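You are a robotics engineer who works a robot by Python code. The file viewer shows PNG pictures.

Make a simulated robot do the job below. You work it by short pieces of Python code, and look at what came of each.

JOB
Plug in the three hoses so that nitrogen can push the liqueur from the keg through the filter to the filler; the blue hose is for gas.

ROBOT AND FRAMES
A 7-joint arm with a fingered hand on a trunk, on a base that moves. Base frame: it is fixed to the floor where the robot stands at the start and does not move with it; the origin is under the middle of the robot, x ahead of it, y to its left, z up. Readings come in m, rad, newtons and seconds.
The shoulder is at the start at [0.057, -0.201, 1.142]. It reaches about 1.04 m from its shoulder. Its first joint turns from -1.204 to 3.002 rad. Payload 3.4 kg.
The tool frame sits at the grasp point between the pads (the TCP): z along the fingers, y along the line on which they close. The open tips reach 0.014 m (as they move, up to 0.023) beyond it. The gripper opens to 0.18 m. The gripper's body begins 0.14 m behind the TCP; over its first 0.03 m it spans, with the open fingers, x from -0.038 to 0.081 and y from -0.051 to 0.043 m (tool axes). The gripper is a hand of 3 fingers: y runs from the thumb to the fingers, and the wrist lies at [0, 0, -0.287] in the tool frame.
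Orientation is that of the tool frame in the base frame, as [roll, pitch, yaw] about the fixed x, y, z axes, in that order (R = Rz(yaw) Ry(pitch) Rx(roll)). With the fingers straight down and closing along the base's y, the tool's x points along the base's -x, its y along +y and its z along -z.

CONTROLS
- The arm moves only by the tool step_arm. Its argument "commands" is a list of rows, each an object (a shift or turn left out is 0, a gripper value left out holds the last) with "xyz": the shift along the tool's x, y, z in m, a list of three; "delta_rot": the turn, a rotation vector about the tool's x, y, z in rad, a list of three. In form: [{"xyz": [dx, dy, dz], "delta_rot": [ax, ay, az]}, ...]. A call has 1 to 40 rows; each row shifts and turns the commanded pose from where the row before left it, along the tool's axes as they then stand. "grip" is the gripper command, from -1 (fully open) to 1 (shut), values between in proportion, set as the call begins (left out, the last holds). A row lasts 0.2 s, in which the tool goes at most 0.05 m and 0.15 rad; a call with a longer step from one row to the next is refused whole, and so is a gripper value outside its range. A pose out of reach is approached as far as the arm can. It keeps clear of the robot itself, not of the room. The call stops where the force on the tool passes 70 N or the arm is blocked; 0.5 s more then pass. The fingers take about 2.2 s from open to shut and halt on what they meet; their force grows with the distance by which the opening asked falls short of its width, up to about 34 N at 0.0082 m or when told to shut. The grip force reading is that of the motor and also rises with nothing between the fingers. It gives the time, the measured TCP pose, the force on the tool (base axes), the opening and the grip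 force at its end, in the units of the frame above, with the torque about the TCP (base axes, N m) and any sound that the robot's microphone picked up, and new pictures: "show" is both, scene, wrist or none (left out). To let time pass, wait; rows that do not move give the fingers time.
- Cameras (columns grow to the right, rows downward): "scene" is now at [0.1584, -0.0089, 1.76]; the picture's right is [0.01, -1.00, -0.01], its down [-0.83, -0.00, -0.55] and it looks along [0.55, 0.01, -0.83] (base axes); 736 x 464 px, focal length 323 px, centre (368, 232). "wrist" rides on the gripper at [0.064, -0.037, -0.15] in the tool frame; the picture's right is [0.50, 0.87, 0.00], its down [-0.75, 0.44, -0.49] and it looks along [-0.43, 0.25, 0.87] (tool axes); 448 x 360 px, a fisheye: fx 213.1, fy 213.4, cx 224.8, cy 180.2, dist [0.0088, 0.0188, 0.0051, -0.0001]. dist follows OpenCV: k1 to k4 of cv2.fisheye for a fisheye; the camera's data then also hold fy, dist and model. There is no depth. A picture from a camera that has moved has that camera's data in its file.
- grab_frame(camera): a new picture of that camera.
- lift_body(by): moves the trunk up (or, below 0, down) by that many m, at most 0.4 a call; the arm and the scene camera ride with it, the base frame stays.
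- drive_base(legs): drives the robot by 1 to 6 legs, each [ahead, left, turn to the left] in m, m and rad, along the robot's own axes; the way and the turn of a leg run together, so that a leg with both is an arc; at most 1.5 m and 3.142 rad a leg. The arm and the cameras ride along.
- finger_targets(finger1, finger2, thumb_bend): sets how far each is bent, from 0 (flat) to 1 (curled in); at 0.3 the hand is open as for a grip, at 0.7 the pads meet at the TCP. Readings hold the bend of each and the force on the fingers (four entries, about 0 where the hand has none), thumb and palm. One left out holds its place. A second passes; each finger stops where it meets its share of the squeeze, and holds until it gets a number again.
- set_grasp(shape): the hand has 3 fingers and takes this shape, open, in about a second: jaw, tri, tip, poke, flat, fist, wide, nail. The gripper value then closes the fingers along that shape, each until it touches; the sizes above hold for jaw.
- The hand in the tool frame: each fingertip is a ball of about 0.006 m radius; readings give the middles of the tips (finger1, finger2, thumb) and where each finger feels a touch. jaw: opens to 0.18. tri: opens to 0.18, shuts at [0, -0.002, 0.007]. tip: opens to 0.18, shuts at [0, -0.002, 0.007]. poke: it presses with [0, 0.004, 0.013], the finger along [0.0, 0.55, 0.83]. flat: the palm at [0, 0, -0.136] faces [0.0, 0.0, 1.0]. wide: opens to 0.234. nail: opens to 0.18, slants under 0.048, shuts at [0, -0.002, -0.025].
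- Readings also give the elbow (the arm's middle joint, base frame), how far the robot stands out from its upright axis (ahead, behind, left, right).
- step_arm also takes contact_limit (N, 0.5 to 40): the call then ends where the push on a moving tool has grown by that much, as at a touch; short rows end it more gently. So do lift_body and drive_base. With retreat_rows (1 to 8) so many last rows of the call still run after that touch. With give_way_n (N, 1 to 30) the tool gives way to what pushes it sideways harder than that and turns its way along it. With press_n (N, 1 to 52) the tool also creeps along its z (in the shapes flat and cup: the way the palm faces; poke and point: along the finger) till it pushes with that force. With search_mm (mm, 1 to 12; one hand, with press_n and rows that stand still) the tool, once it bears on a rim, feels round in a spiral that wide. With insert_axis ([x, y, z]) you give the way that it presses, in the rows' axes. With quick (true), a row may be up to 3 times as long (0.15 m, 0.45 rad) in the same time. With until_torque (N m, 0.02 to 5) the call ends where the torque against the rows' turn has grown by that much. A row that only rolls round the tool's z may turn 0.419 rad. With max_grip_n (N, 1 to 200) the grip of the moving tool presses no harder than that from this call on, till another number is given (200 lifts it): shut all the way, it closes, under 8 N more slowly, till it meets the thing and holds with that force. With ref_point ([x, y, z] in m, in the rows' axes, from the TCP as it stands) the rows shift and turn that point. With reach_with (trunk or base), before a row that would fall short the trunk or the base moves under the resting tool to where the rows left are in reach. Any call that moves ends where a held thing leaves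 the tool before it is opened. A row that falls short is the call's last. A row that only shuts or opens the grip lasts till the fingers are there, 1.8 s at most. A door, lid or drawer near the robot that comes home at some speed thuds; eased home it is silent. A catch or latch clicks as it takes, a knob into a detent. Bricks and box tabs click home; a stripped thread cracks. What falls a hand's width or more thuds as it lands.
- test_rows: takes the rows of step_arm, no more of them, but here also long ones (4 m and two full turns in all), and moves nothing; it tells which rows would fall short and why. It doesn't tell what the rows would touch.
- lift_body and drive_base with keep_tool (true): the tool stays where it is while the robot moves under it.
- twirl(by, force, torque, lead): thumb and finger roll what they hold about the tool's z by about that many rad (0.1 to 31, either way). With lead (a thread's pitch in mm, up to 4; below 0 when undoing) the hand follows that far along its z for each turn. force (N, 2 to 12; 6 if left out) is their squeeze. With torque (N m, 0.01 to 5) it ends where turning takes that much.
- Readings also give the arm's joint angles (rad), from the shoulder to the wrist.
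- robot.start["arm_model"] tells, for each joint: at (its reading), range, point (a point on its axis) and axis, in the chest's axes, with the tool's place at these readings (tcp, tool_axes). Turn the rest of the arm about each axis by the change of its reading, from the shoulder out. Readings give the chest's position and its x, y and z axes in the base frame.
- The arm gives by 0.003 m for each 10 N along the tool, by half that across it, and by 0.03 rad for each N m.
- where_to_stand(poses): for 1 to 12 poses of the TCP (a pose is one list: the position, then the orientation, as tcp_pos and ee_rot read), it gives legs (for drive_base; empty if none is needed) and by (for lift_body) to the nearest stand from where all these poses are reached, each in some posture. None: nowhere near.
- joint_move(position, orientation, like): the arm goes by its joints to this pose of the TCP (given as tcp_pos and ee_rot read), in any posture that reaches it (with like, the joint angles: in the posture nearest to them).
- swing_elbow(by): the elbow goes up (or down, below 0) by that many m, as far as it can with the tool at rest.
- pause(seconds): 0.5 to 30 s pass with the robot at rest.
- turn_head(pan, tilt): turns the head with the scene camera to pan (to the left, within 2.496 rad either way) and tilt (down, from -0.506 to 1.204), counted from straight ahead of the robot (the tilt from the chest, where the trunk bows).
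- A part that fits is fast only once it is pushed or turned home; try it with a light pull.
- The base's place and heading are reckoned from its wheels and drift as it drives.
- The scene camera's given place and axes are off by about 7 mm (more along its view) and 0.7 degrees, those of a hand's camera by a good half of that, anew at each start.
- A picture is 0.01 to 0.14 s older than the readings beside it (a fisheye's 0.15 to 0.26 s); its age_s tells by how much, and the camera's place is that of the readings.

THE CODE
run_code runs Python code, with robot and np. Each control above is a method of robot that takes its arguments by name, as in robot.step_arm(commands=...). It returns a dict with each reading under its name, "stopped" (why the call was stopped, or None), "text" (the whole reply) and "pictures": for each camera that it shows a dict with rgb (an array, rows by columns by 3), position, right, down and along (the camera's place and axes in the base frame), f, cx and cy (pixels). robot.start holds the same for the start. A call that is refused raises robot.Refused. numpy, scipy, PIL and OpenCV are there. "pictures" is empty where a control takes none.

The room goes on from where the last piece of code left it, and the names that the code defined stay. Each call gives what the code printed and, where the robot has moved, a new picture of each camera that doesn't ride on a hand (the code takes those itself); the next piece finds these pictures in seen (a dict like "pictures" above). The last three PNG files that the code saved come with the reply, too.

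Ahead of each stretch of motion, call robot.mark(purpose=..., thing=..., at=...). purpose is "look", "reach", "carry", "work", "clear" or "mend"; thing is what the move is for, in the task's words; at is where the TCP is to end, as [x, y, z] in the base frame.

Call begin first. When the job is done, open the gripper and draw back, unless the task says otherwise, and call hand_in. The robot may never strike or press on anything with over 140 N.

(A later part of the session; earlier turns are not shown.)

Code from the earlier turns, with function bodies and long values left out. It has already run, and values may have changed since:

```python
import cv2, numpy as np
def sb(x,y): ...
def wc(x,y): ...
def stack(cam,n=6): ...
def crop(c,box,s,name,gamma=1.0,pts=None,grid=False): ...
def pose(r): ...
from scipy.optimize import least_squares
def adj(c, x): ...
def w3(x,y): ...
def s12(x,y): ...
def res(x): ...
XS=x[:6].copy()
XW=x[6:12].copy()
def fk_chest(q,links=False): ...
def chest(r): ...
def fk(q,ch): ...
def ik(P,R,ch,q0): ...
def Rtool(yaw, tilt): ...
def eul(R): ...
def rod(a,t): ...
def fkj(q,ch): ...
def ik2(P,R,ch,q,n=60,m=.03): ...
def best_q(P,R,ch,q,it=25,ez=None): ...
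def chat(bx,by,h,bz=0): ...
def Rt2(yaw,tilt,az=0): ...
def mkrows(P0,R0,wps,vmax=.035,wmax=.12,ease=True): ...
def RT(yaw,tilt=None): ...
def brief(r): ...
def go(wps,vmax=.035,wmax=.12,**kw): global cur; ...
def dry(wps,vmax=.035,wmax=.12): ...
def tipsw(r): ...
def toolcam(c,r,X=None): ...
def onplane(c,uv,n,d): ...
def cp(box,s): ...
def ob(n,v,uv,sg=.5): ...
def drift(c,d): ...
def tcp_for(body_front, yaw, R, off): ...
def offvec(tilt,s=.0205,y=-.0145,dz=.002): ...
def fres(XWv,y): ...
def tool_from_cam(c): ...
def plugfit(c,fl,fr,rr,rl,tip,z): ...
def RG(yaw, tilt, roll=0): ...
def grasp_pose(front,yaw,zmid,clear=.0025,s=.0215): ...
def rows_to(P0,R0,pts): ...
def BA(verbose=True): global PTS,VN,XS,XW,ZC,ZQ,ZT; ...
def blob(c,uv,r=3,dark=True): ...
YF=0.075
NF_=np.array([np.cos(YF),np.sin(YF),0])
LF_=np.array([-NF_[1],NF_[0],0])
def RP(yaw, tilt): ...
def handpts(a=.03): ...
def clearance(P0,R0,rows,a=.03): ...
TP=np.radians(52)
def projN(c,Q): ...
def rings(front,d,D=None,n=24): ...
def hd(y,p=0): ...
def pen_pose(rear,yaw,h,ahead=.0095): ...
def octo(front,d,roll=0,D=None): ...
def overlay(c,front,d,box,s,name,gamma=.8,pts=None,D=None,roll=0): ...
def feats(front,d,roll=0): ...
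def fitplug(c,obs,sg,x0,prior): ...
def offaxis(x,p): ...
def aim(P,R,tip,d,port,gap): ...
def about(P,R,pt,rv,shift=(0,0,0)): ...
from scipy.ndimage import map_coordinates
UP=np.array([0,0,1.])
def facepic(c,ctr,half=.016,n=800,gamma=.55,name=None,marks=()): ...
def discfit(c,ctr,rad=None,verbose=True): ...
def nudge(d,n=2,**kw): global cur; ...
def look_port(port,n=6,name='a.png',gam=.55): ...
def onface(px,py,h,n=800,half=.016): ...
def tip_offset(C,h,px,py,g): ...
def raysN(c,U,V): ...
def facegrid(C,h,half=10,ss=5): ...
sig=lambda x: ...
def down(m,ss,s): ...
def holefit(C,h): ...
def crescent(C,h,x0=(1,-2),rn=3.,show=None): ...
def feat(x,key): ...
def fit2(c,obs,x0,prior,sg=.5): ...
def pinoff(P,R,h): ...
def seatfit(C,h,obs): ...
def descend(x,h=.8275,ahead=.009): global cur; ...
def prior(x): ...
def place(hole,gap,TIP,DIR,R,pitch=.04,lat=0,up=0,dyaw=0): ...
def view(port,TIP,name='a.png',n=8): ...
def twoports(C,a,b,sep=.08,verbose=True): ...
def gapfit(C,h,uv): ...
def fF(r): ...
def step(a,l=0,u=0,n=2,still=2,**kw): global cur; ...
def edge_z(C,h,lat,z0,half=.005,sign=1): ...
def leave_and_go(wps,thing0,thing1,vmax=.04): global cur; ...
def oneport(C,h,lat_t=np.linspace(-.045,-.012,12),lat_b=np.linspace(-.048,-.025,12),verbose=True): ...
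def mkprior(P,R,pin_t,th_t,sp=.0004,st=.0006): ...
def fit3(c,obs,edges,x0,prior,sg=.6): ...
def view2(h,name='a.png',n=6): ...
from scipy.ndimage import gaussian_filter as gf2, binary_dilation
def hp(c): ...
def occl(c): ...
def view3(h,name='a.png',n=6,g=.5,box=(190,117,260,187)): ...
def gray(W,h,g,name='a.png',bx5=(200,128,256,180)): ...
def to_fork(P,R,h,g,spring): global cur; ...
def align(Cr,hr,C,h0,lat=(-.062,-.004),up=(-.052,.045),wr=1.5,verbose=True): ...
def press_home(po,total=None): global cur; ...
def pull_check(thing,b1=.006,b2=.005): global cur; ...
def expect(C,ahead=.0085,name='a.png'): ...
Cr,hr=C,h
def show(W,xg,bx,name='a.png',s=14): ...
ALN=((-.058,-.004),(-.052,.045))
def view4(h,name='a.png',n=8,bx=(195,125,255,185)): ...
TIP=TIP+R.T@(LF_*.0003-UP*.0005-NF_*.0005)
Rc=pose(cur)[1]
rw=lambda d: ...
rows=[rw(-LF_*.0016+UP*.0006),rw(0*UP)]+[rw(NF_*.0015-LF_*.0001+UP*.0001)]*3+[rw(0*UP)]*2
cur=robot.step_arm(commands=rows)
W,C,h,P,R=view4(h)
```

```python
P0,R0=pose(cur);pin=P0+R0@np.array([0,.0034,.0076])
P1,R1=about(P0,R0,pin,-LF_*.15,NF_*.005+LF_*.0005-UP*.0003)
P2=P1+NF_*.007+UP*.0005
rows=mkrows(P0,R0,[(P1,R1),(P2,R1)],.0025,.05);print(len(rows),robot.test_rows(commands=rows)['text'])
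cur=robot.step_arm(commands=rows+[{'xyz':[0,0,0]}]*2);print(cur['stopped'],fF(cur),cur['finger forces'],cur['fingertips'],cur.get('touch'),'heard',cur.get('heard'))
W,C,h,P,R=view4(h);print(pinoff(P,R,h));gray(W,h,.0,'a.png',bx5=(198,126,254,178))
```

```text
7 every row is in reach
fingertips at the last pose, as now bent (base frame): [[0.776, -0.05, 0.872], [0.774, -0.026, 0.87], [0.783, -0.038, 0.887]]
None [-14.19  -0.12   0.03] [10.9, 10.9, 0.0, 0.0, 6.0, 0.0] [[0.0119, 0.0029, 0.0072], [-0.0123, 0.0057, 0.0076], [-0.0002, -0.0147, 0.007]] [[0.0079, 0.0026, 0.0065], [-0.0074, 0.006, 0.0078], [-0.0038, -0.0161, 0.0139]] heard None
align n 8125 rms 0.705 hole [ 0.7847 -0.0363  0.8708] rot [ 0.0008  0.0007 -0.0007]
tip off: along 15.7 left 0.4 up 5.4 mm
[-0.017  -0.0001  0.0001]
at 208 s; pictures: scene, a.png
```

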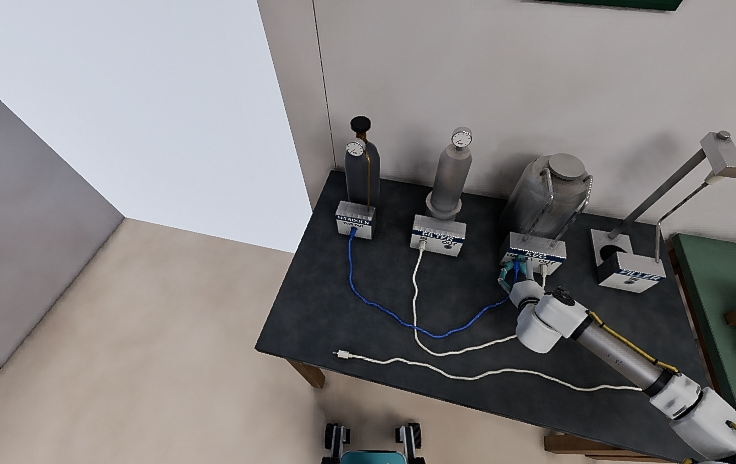

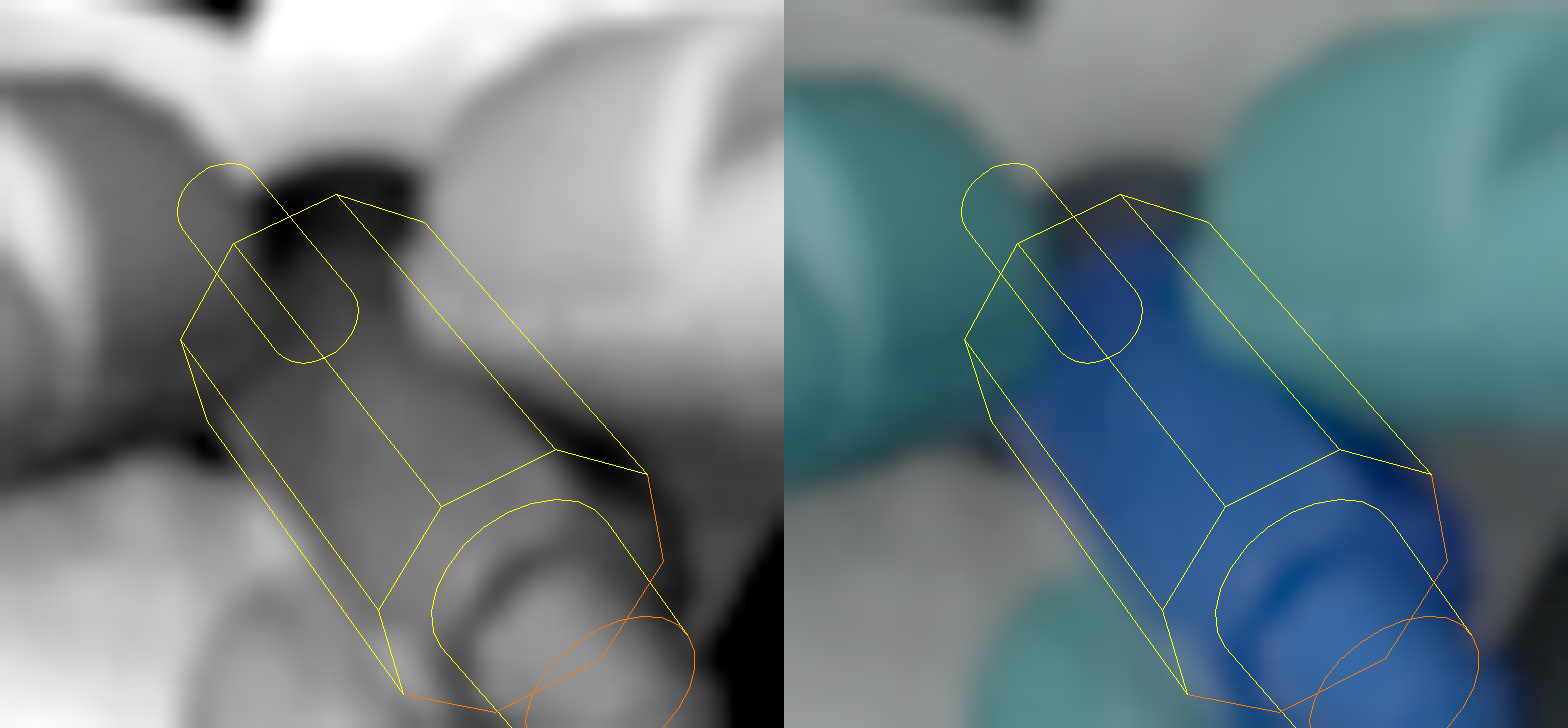

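```python
to_fork(P,R,h,.0055,.005)
W,C,h,P,R=view4(h);e=P+R@np.array([0,.004,.008])-h;print('fork point',e@NF_,e@LF_,e[2]);gray(W,h,.005,bx5=(185,115,241,167))
```

```text
None [-0.26 -0.78  0.5 ] [0.0, 0.1, 0.0, 0.0, 0.1, 0.0]
align n 12770 rms 1.712 hole [ 0.7857 -0.038   0.8683] rot [ 0.0005 -0.0002  0.    ]
tip off: along -10.2 left 3.5 up 1.5 mm
fork point -0.042635356383933135 0.0018830211491453921 0.0008704219405352154
at 210 s; pictures: scene, a.png
```

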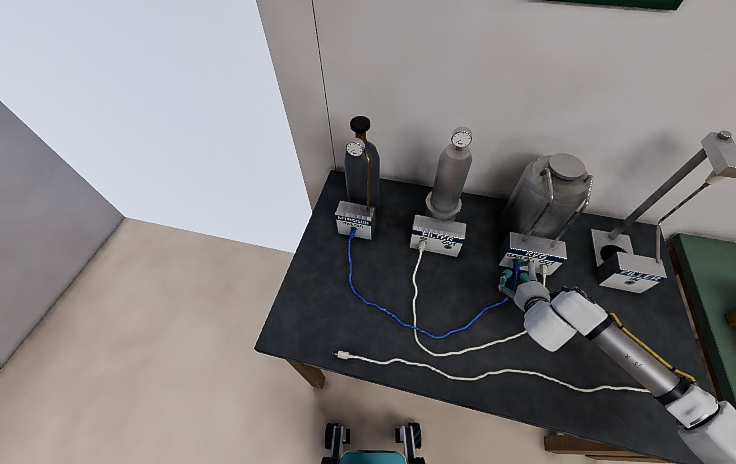

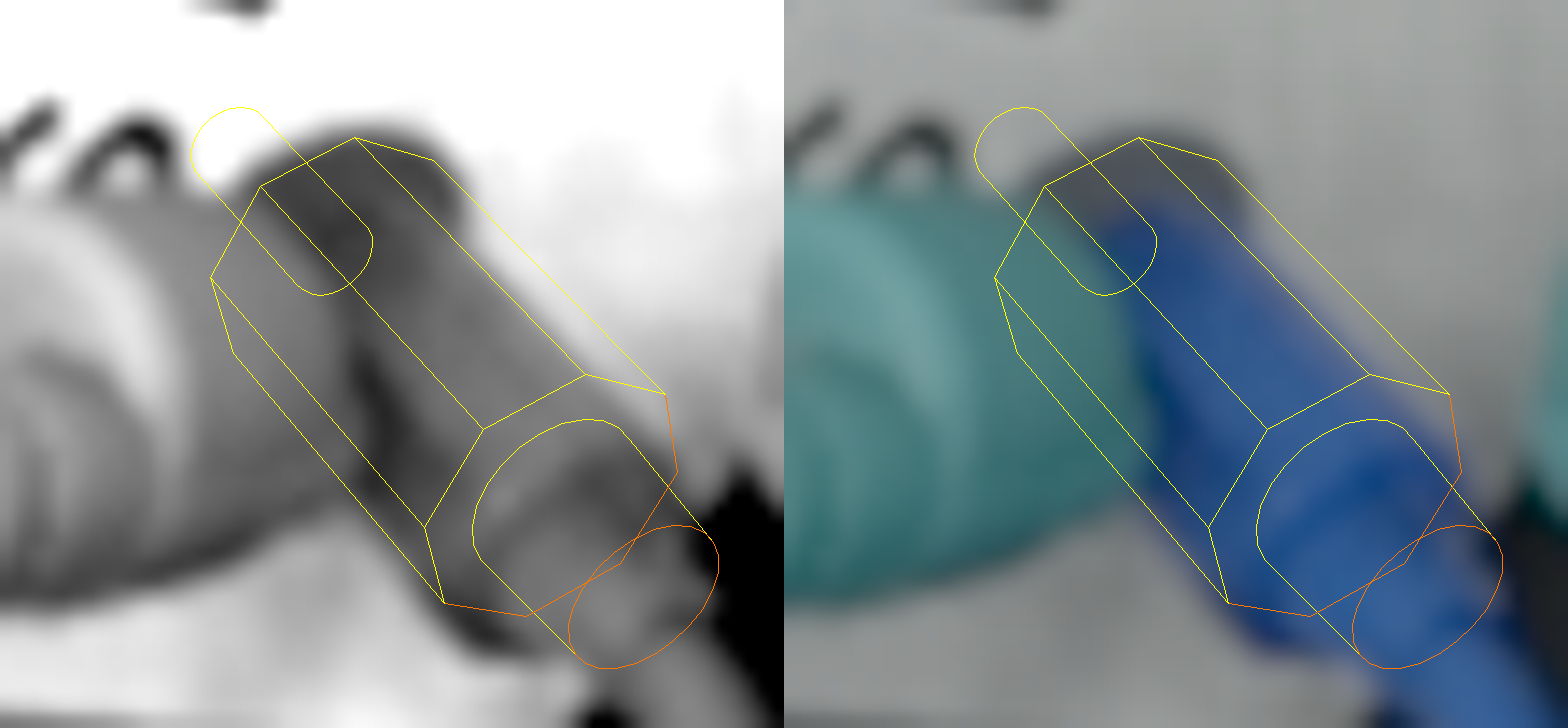

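```python
def align(Cr,hr,C,h0,lat=(-.062,-.004),up=(-.052,.045),wr=1.5,verbose=True):
    L,U=np.meshgrid(np.arange(lat[0],lat[1],.0006),np.arange(up[0],up[1],.0006));G0=L.reshape(-1,1)*LF_+U.reshape(-1,1)*UP;low=U.ravel()<.025
    def smp(im,uv):return map_coordinates(im,[uv[:,1],uv[:,0]],order=1,cval=np.nan)
    ok=np.ones(len(G0),bool)
    for c_,h_ in((Cr,hr),(C,h0)):
        t_,b_=occl(c_);uv=projN(c_,h_+G0)
        ok&=(smp(binary_dilation(t_,iterations=7).astype(float),uv)<.1)&~((smp(binary_dilation(b_,iterations=6).astype(float),uv)>.1)&low)&(uv[:,1]>6)&(uv[:,0]>6)
    G=G0[ok];A0,B0=hp(Cr),hp(C)
    A,B=gf2(A0,1.5),gf2(B0,1.5);g=G[::7];ref=smp(A,projN(Cr,hr+g));best=(-9,None)
    for a in np.arange(-.006,.0061,.002):
        for b in np.arange(-.006,.0061,.002):
            d=a*LF_+b*UP;v=np.nan_to_num(smp(B,projN(C,h0+d+g)));sc=np.corrcoef(v,ref)[0,1]
            if sc>best[0]:best=(sc,d)
    x=np.r_[best[1],1.,0,0,0]
    for sg in(1.5,0):
        A,B=(gf2(A0,sg)*2,gf2(B0,sg)*2) if sg else (A0,B0)
        ref=smp(A,projN(Cr,hr+G))
        def ff(x):
            r=np.nan_to_num(smp(B,projN(C,h0+x[:3]+G+np.cross(x[4:7],G)))-x[3]*ref)/.05
            return np.r_[np.sign(r)*np.sqrt(2*(np.sqrt(1+r**2)-1)),x[4:7]/.003*wr*10]
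        s=least_squares(ff,x,x_scale=[.001]*3+[.1]+[.003]*3);x=s.x
    if verbose:print('align n',ok.sum(),'rms',np.sqrt(np.mean(s.fun**2)).round(3),'hole',h0+x[:3],'rot',x[4:])
    return h0+x[:3]
h=align(Cr,hr,C,h,*ALN);e=P+R@np.array([0,.004,.008])-h;print('fork point',e@NF_,e@LF_,e[2]);gray(W,h,.005,bx5=(185,115,241,167))
```

```text
align n 13044 rms 0.564 hole [ 0.7811 -0.0361  0.8675] rot [ 0.0013  0.0026 -0.0019]
fork point -0.038240025366406485 -0.0003060896432457924 0.001696177076646821
at 210 s; pictures: a.png
```

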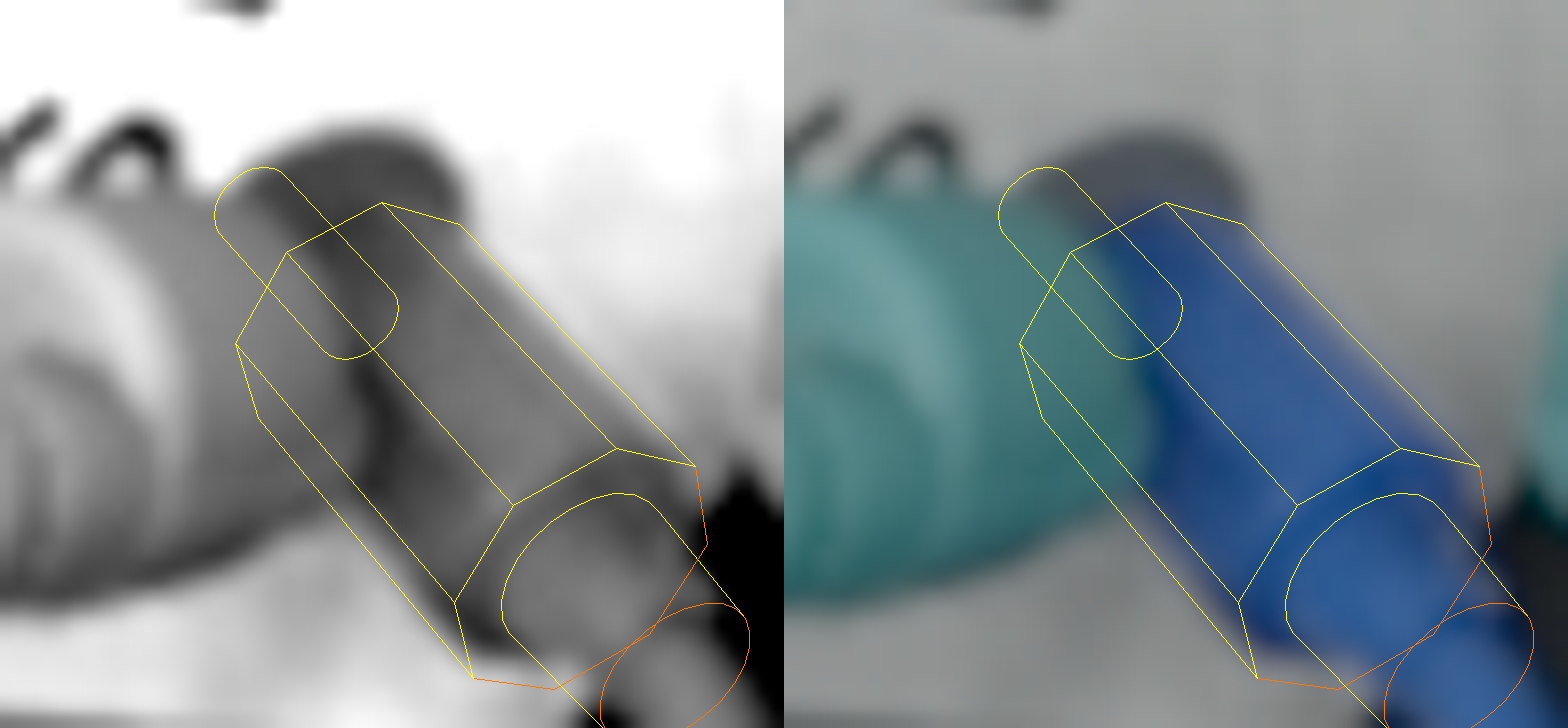

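```python
step(-.0035,.0003,-.002,n=1,still=0)
cur=robot.finger_targets(finger1=.705,finger2=.705);print(fF(cur),cur['finger forces'],cur['fingertips'],cur.get('touch'))
W,C,h,P,R=view4(h);po=pinoff(P,R,h);print(po)
if abs(po[1])<.002 and abs(po[2])<.003 and po[0]<-.039 and max(cur['finger forces'][:2])<4:
    press_home(po)
    W,C,h,P,R=view4(h);print(pinoff(P,R,h));gray(W,h,0,'a.png',bx5=(190,117,246,169))
```

```text
None F [-1.18 -1.01 -0.4 ] fing [0.0, 0.0, 0.0, 0.1, 0.0, 0.0] heard None
[-2.25 -0.26 -0.19] [2.0, 0.1, 0.0, 0.0, 0.1, 0.0] [[0.0051, 0.0032, 0.0071], [-0.0106, 0.0043, 0.008], [0.0, -0.0194, 0.0066]] [[0.0023, 0.0006, 0.0103], None, None]
align n 12083 rms 0.452 hole [ 0.7876 -0.037   0.8693] rot [ 0.0014  0.0007 -0.0012]
tip off: along -15.0 left 1.2 up 0.1 mm
[-0.0476  0.0024 -0.    ]
at 212 s; pictures: scene, a.png
```

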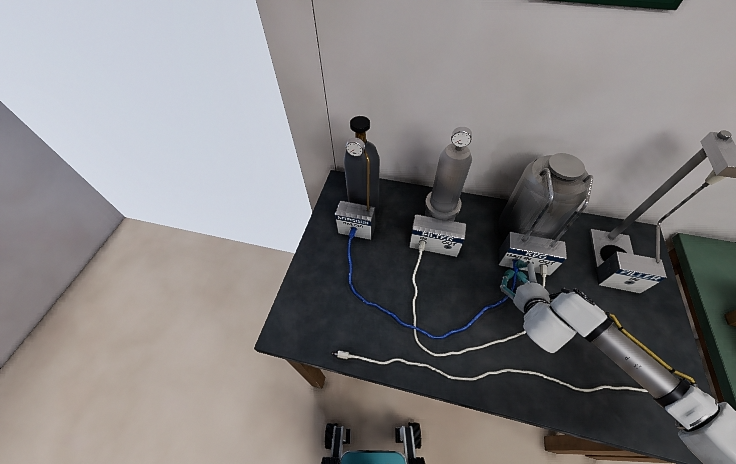

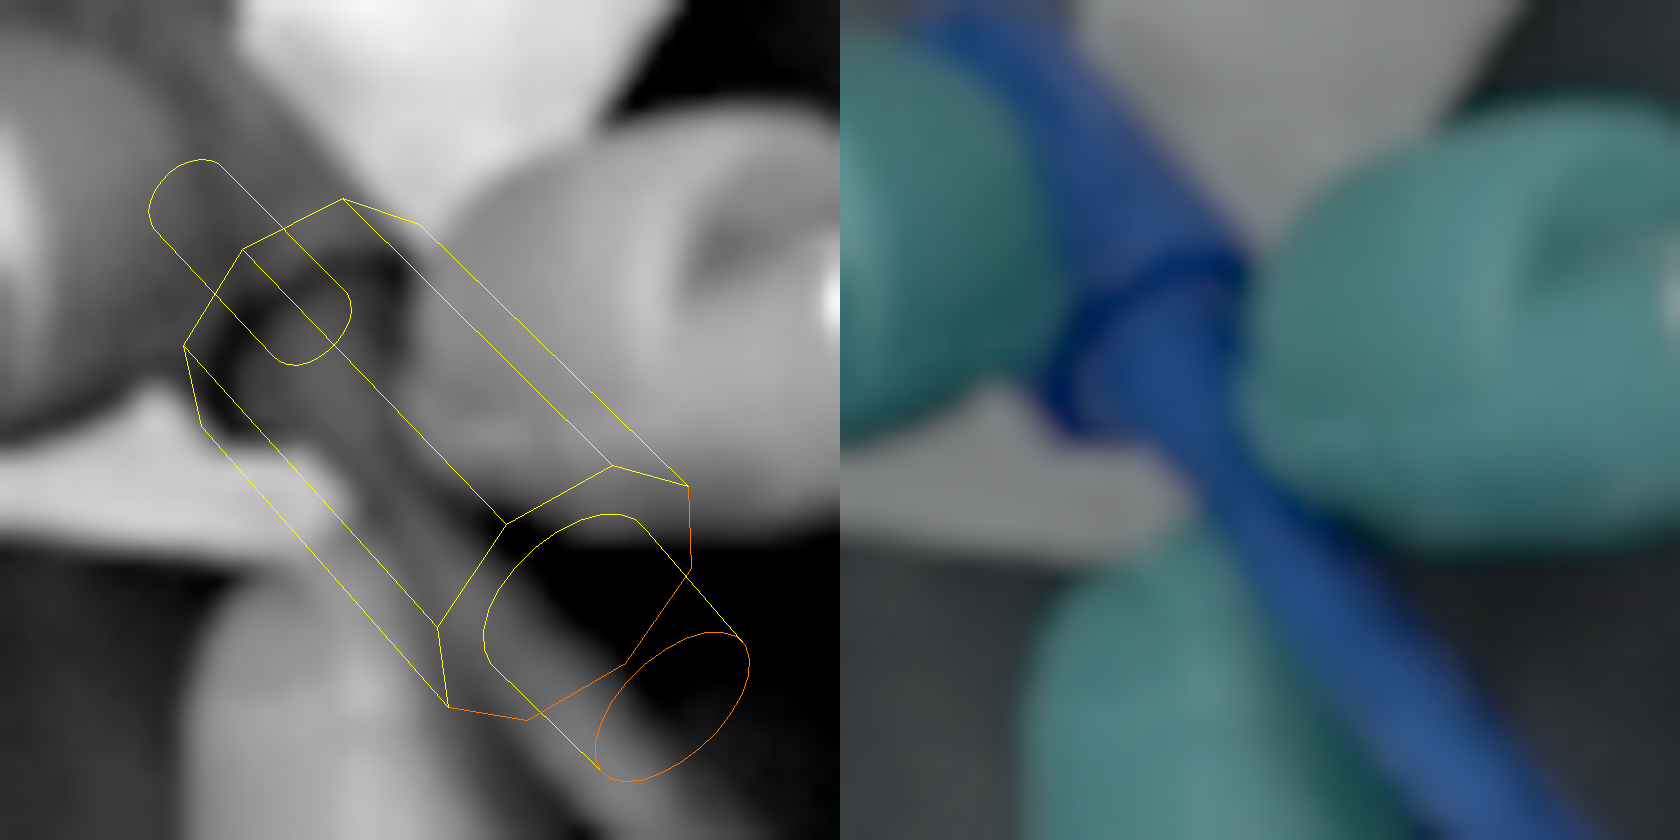

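```python
press_home(np.array([po[0],.0012,po[2]]),total=.018)
W,C,h,P,R=view4(h);print(pinoff(P,R,h),cur.get('touch'));gray(W,h,0,'a.png',bx5=(190,117,246,169))
```

```text
stopped in row 6: the held thing left the tool; the commanded pose is now the measured one [-9.08  3.29 -0.8 ] [0.1, 15.1, 0.0, 0.1, 1.9, 0.1] [[0.0009, 0.0119, 0.0107], [-0.007, -0.0027, 0.0066], [-0.0001, -0.0209, 0.0079]] heard snap
align n 12567 rms 0.541 hole [ 0.7852 -0.0336  0.8661] rot [ 0.0011  0.0013 -0.0013]
tip off: along -3.4 left 1.5 up -2.5 mm
[-0.0357  0.0027 -0.0034] [None, [-0.0064, -0.0042, 0.011], [0.0018, -0.0179, 0.0101]]
at 214 s; pictures: scene, a.png
```

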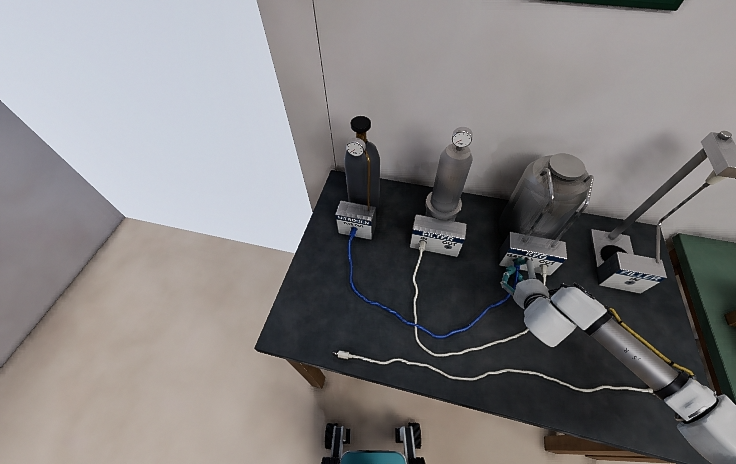

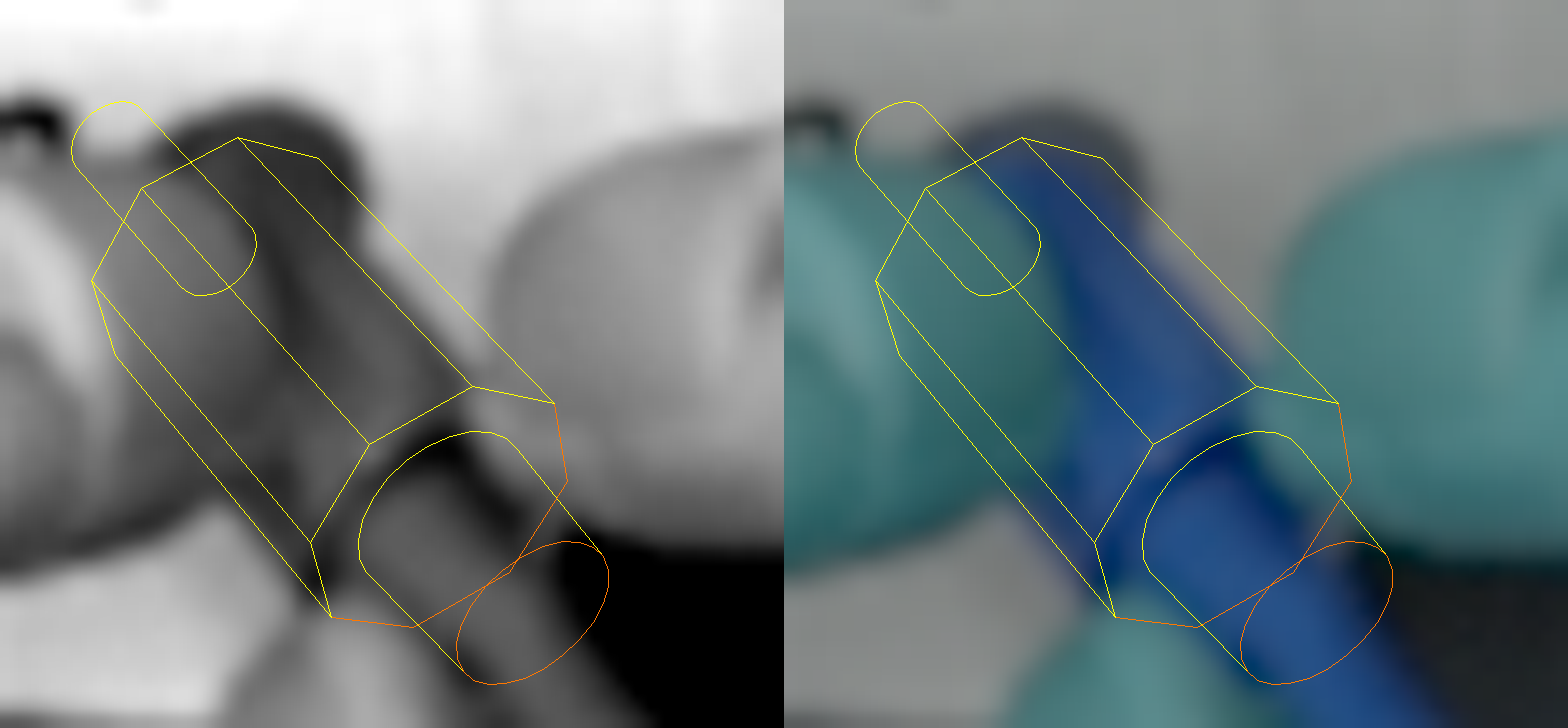

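```python
Rc=pose(cur)[1];rw=lambda d:{'xyz':[float(v) for v in Rc.T@d]}
cur=robot.step_arm(commands=[rw(-NF_*.003),rw(UP*.0015-LF_*.001),rw(0*UP)],grip=.70);print(cur['stopped'],fF(cur),cur['finger forces'],cur.get('heard'))
W,C,h,P,R=view4(h);e=P+R@np.array([0,.004,.008])-h;print('fork point',e@NF_,e@LF_,e[2]);gray(W,h,0,'a.png',bx5=(190,117,246,169))
facepic(C,h-LF_*.04,half=.06,n=1000,gamma=.6,name='b.png');
```

```text
None [-0.29  0.12 -0.1 ] [0.1, 0.0, 0.0, 0.1, 0.1, 0.1] None
align n 10142 rms 0.46 hole [ 0.7868 -0.0383  0.869 ] rot [ 0.0006  0.0007 -0.0008]
tip off: along -2.6 left -0.6 up -0.2 mm
fork point -0.035010327946046485 -0.002293649487732262 -0.00034840147936399113
at 216 s; pictures: scene, a.png, b.png
```

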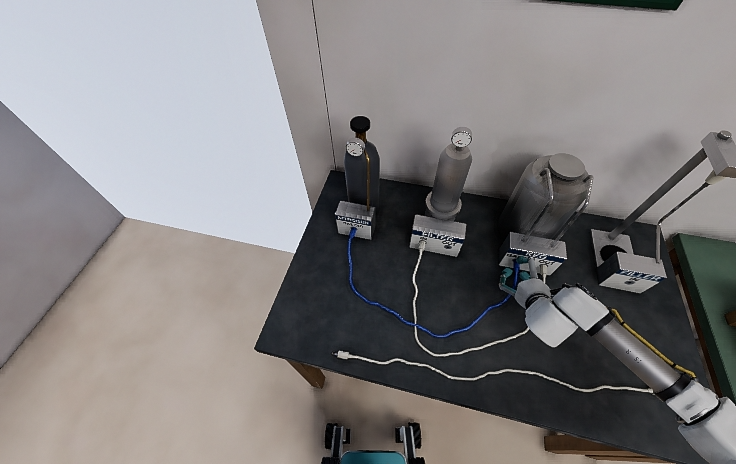

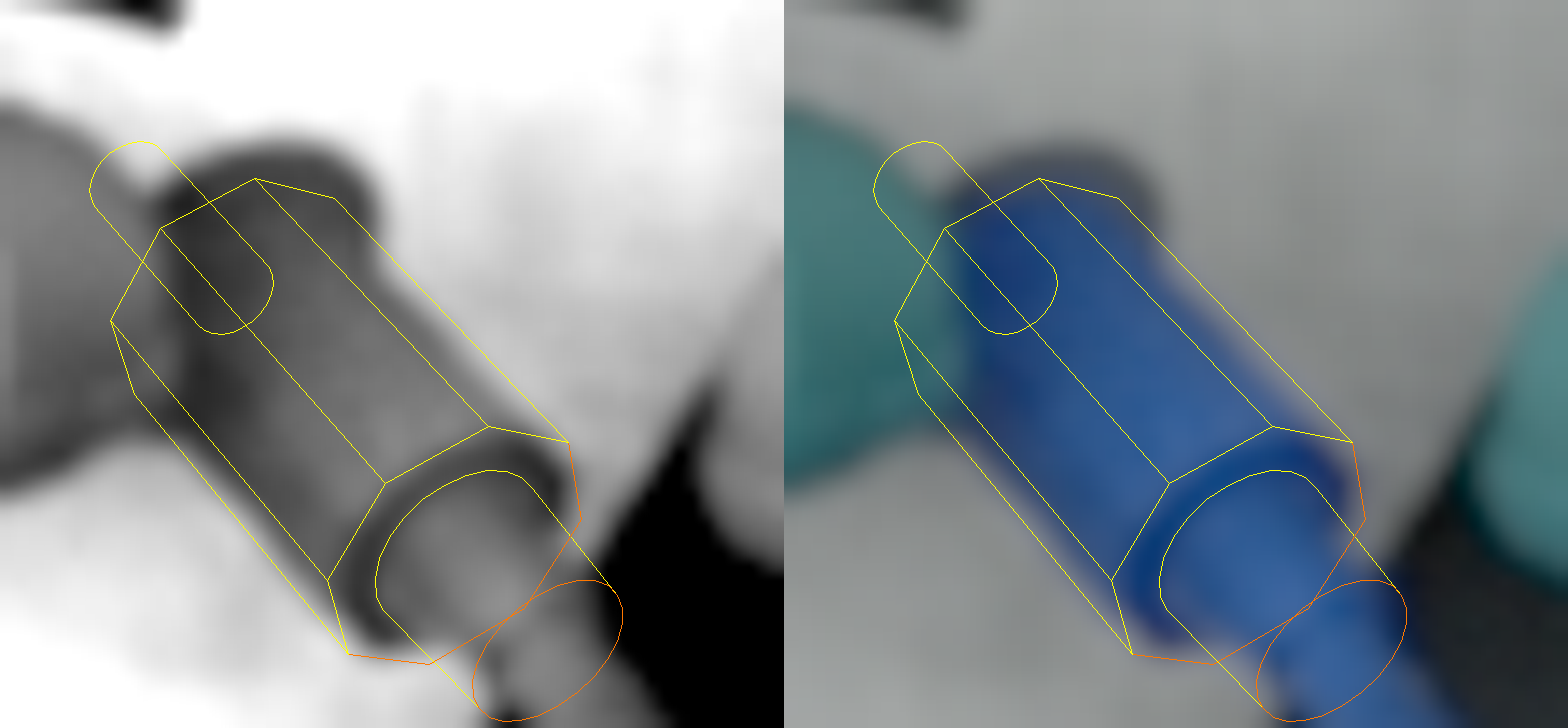

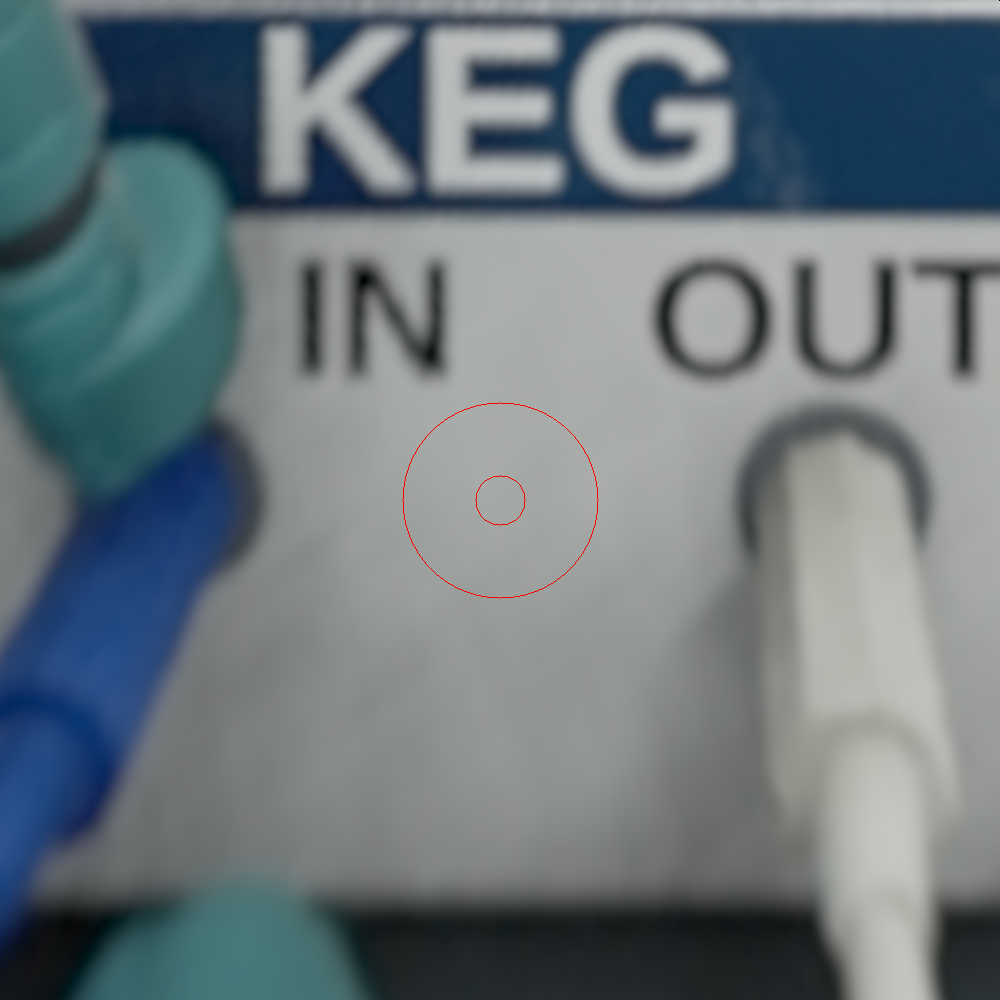

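```python
P0,R0=pose(cur)
robot.mark(purpose='work',thing='light pull on the plug in keg GAS IN',at=[float(a) for a in P0-NF_*.005])
step(0,.002,0,n=1,still=0)
cur=robot.finger_targets(finger1=.712,finger2=.712);print(fF(cur),cur['finger forces'],cur['fingertips'],cur.get('heard'))
f=fF(cur);d=min(.008,max(.003,(4-f[0])/1300))
step(-d,f[1]/1500,min(0,f[2]/1500)-.001,n=2,still=2);print(cur['fingertips'])
W,C,h,P,R=view4(h);gray(W,h,0,'a.png',bx5=(190,117,246,169))
S=stack('scene',8);CS=adj(S,XS);crop(S,(600,350,700,420),10,'b.png',.8);
```

```text
None F [ 0.12 -1.01  0.  ] fing [0.0, 0.0, 0.1, 0.0, 0.0, 0.0] heard None
[-2.19 -0.06  0.18] [11.4, 10.4, 0.0, 0.0, 0.8, 0.1] [[0.0069, 0.0021, 0.0068], [-0.0078, 0.0015, 0.0068], [0.0004, -0.0199, 0.0077]] None
None F [ 2.37 -0.07 -0.35] fing [10.6, 9.8, 0.0, 0.0, 0.8, 0.1] heard None
[[0.0069, 0.0021, 0.0068], [-0.008, 0.0012, 0.0067], [0.0003, -0.0208, 0.007]]
align n 12737 rms 0.527 hole [ 0.7847 -0.0364  0.8687] rot [ 0.0012  0.0011 -0.0013]
tip off: along -5.0 left 1.6 up -1.9 mm
at 218 s; pictures: scene, a.png, b.png
```

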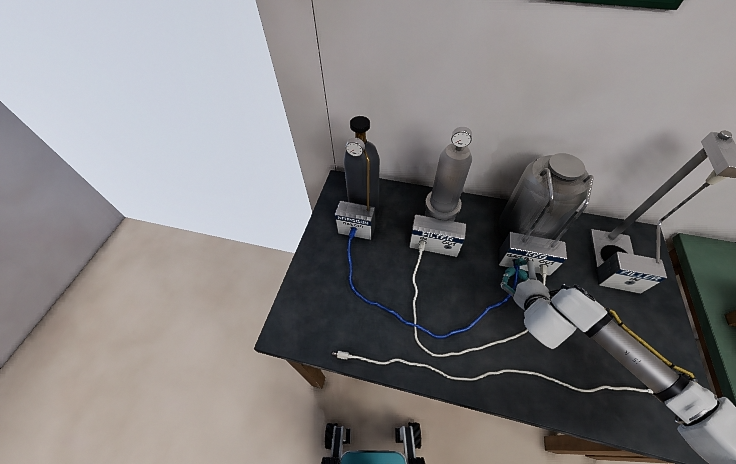

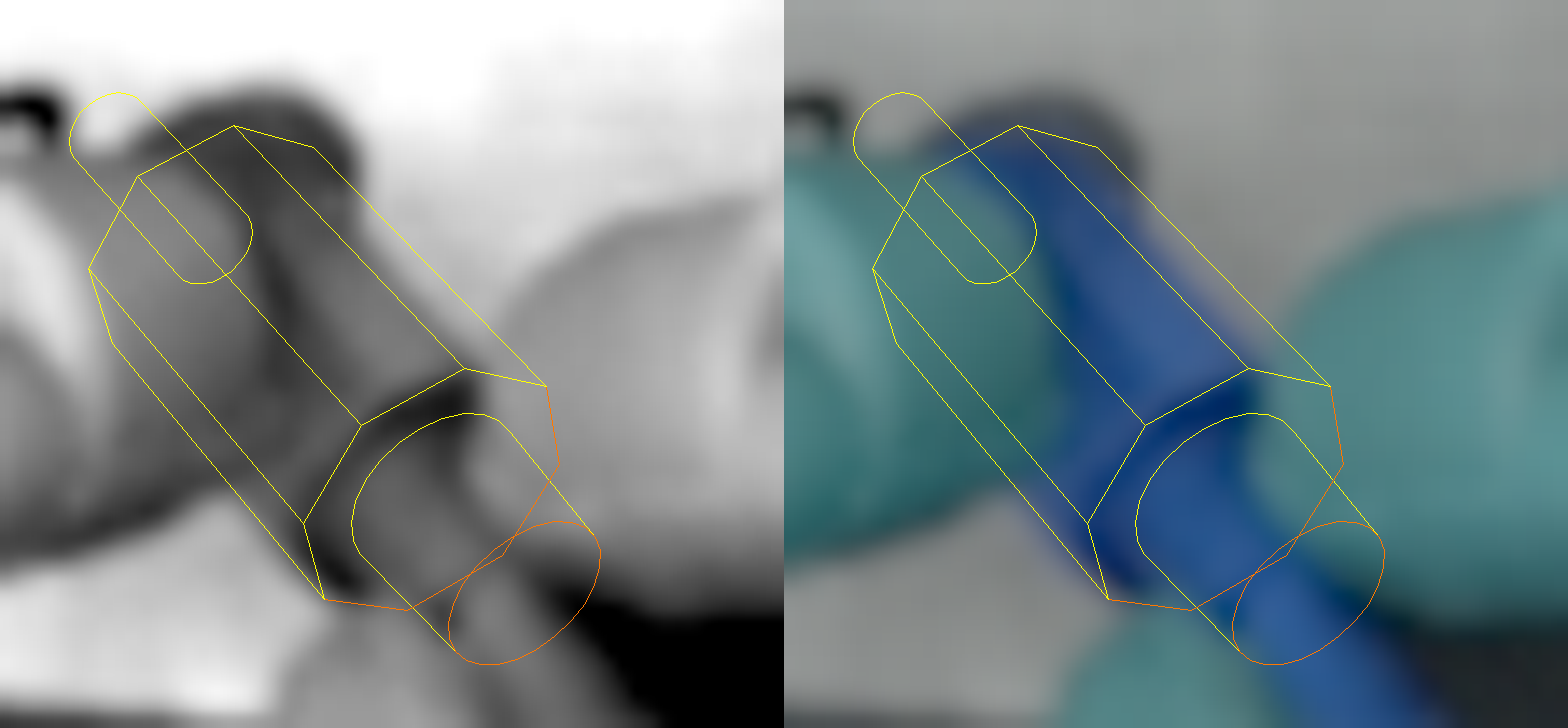

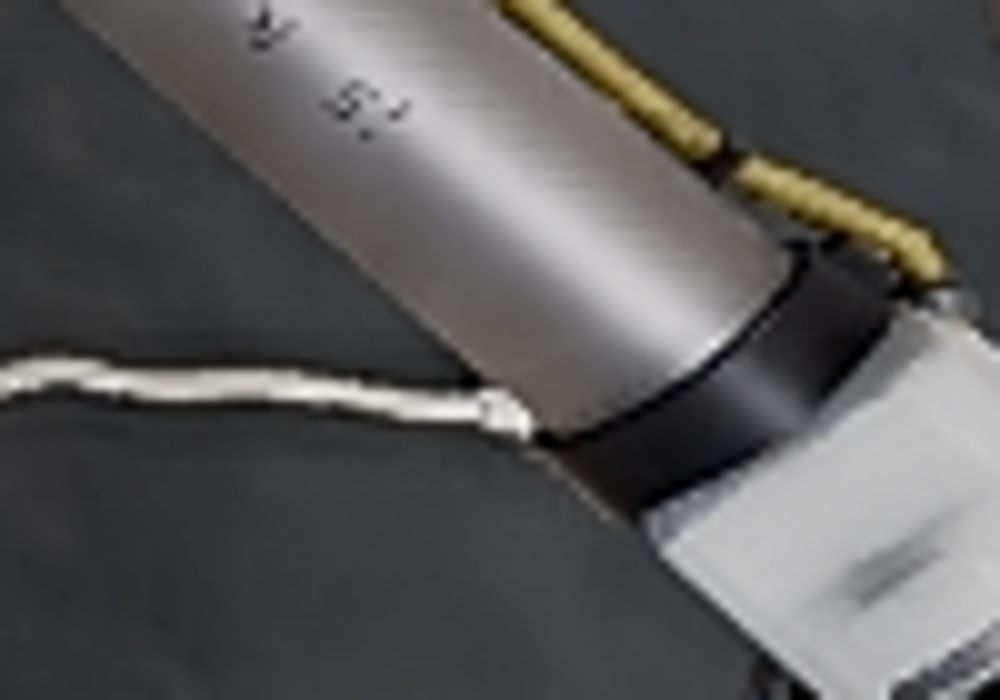

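```python
step(-.0022,0,0,n=1,still=2)
W,C,h,P,R=view4(h);gray(W,h,0,'a.png',bx5=(190,117,246,169))
cA=PTS['c_Br'].copy();yA=-1.40;rearA=cA-.014*hd(yA)
Pg,Rg=pen_pose(rearA,yA,.8275,.008);P0,R0=pose(cur)
Ph=Pg+[0,0,.032]-.014*hd(yA)
wps=[(P0-NF_*.03+[0,0,.033],R0),(np.array([.62,-.2,.93]),RP(-.6,TP)),(Ph,Rg)]
Rk=RP(YF+.04,TP);Pk=PTS['P_fill']+NF_*.002-Rk@np.array([0,-.018,.034])
full=wps+[(Pg,Rg),(Pg+[0,0,.045],Rg),(np.array([.63,-.40,.89]),RP(-.6,TP)),(Pk-NF_*.04,Rk),(Pk+NF_*.018,Rk)]
rows=mkrows(P0,R0,full,.04,.12);print(len(rows));print(robot.test_rows(commands=rows[:40])['text'])
q=np.array(cur['joint angles']);ch=chest(cur)
for P_,R_ in full:
    q,e,pts=ik2(P_,R_,ch,q);print(q.round(2),round(e,4),pts[3].round(2))
```

```text
None F [ 5.41 -0.1   0.09] fing [10.5, 9.8, 0.1, 0.1, 0.9, 0.0] heard None
align n 11429 rms 0.52 hole [ 0.7859 -0.0373  0.8699] rot [ 0.0009  0.0011 -0.0011]
tip off: along -5.6 left 1.8 up -2.3 mm
31
every row is in reach
fingertips at the last pose, as now bent (base frame): [[0.791, -0.366, 0.873], [0.79, -0.351, 0.873], [0.804, -0.357, 0.89]]
[ 2.23  1.66 -2.1   2.22 -2.33  1.02  1.01] 0.0 [ 0.28 -0.35  1.12]
[ 2.3   1.85 -2.    2.4  -2.48  1.65  1.36] 0.0 [ 0.22 -0.36  1.08]
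[ 2.26  1.97 -2.07  2.13 -2.65  1.92  1.68] 0.0002 [ 0.18 -0.36  1.06]
[ 2.25  1.98 -2.14  2.08 -2.68  1.83  1.71] 0.0 [ 0.17 -0.36  1.06]
[ 2.26  1.98 -2.02  2.11 -2.65  1.91  1.62] 0.0 [ 0.17 -0.36  1.06]
[ 2.1   2.17 -1.83  2.01 -2.41  1.09  0.88] 0.0 [ 0.09 -0.35  1.05]
[ 1.9   1.97 -1.96  1.49 -1.2   0.51 -0.55] 0.0 [ 0.15 -0.36  1.1 ]
[ 1.94  1.82 -2.03  1.35 -1.13  0.49 -0.56] 0.0 [ 0.21 -0.36  1.11]
at 219 s; pictures: scene, a.png
```

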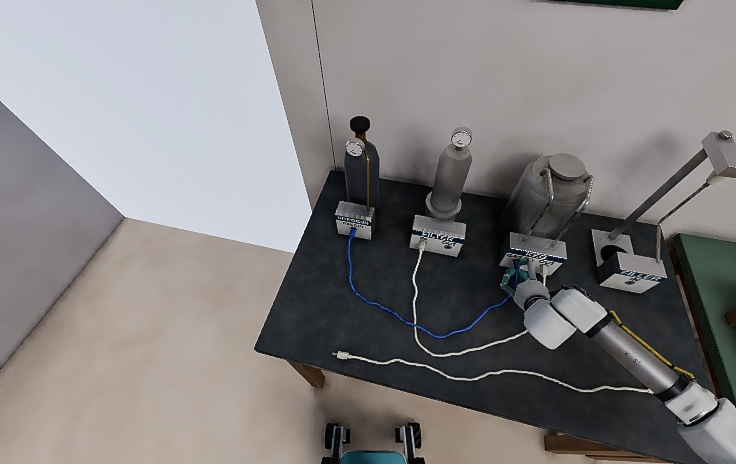

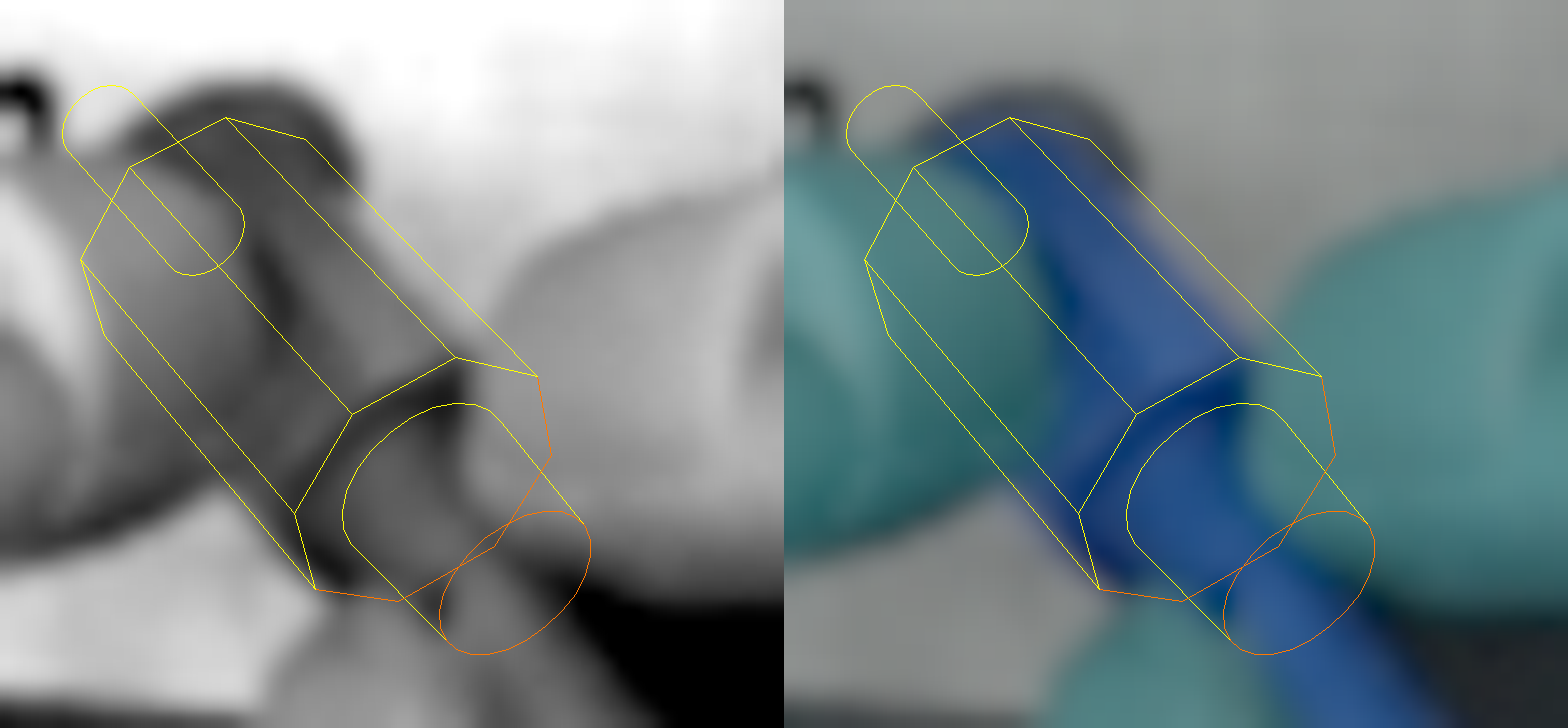

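```python
leave_and_go(wps,'blue hose plug in keg GAS IN','right plug of the near white hose',vmax=.04)
W=stack('wrist',8);C=adj(W,XW);box=(200,115,290,205);crop(W,box,10,'a.png',.7);print(Ph)
```

```text
clear None [0.6, 0.0, -0.8] None
stopped None
t 224.8
tcp_pos [0.5265, -0.3974, 0.8714]
ee_rot [-2.231, 0.001, -2.974]
force [0.1, 0.0, -0.3]
torque [0.0, 0.01, 0.01]
finger_gap 0.0282
gripper_force 0.2
bend [0.64, 0.64, 0.64]
finger forces [0.1, 0.0, 0.0, 0.0, 0.0, 0.0]
fingertips [[0.0181, 0.0115, 0.0067], [-0.0176, 0.0095, 0.0068], [0.0002, -0.0196, 0.0071]]
joint angles [1.904, 1.876, -1.843, 2.108, -2.534, 1.852, 1.838]
elbow [0.1894, -0.3589, 1.1184]
joints allow a turn about the tool's z of [1.571, -5.061]
[ 0.5246 -0.3968  0.8713]
at 225 s; pictures: scene, b.png, a.png
```

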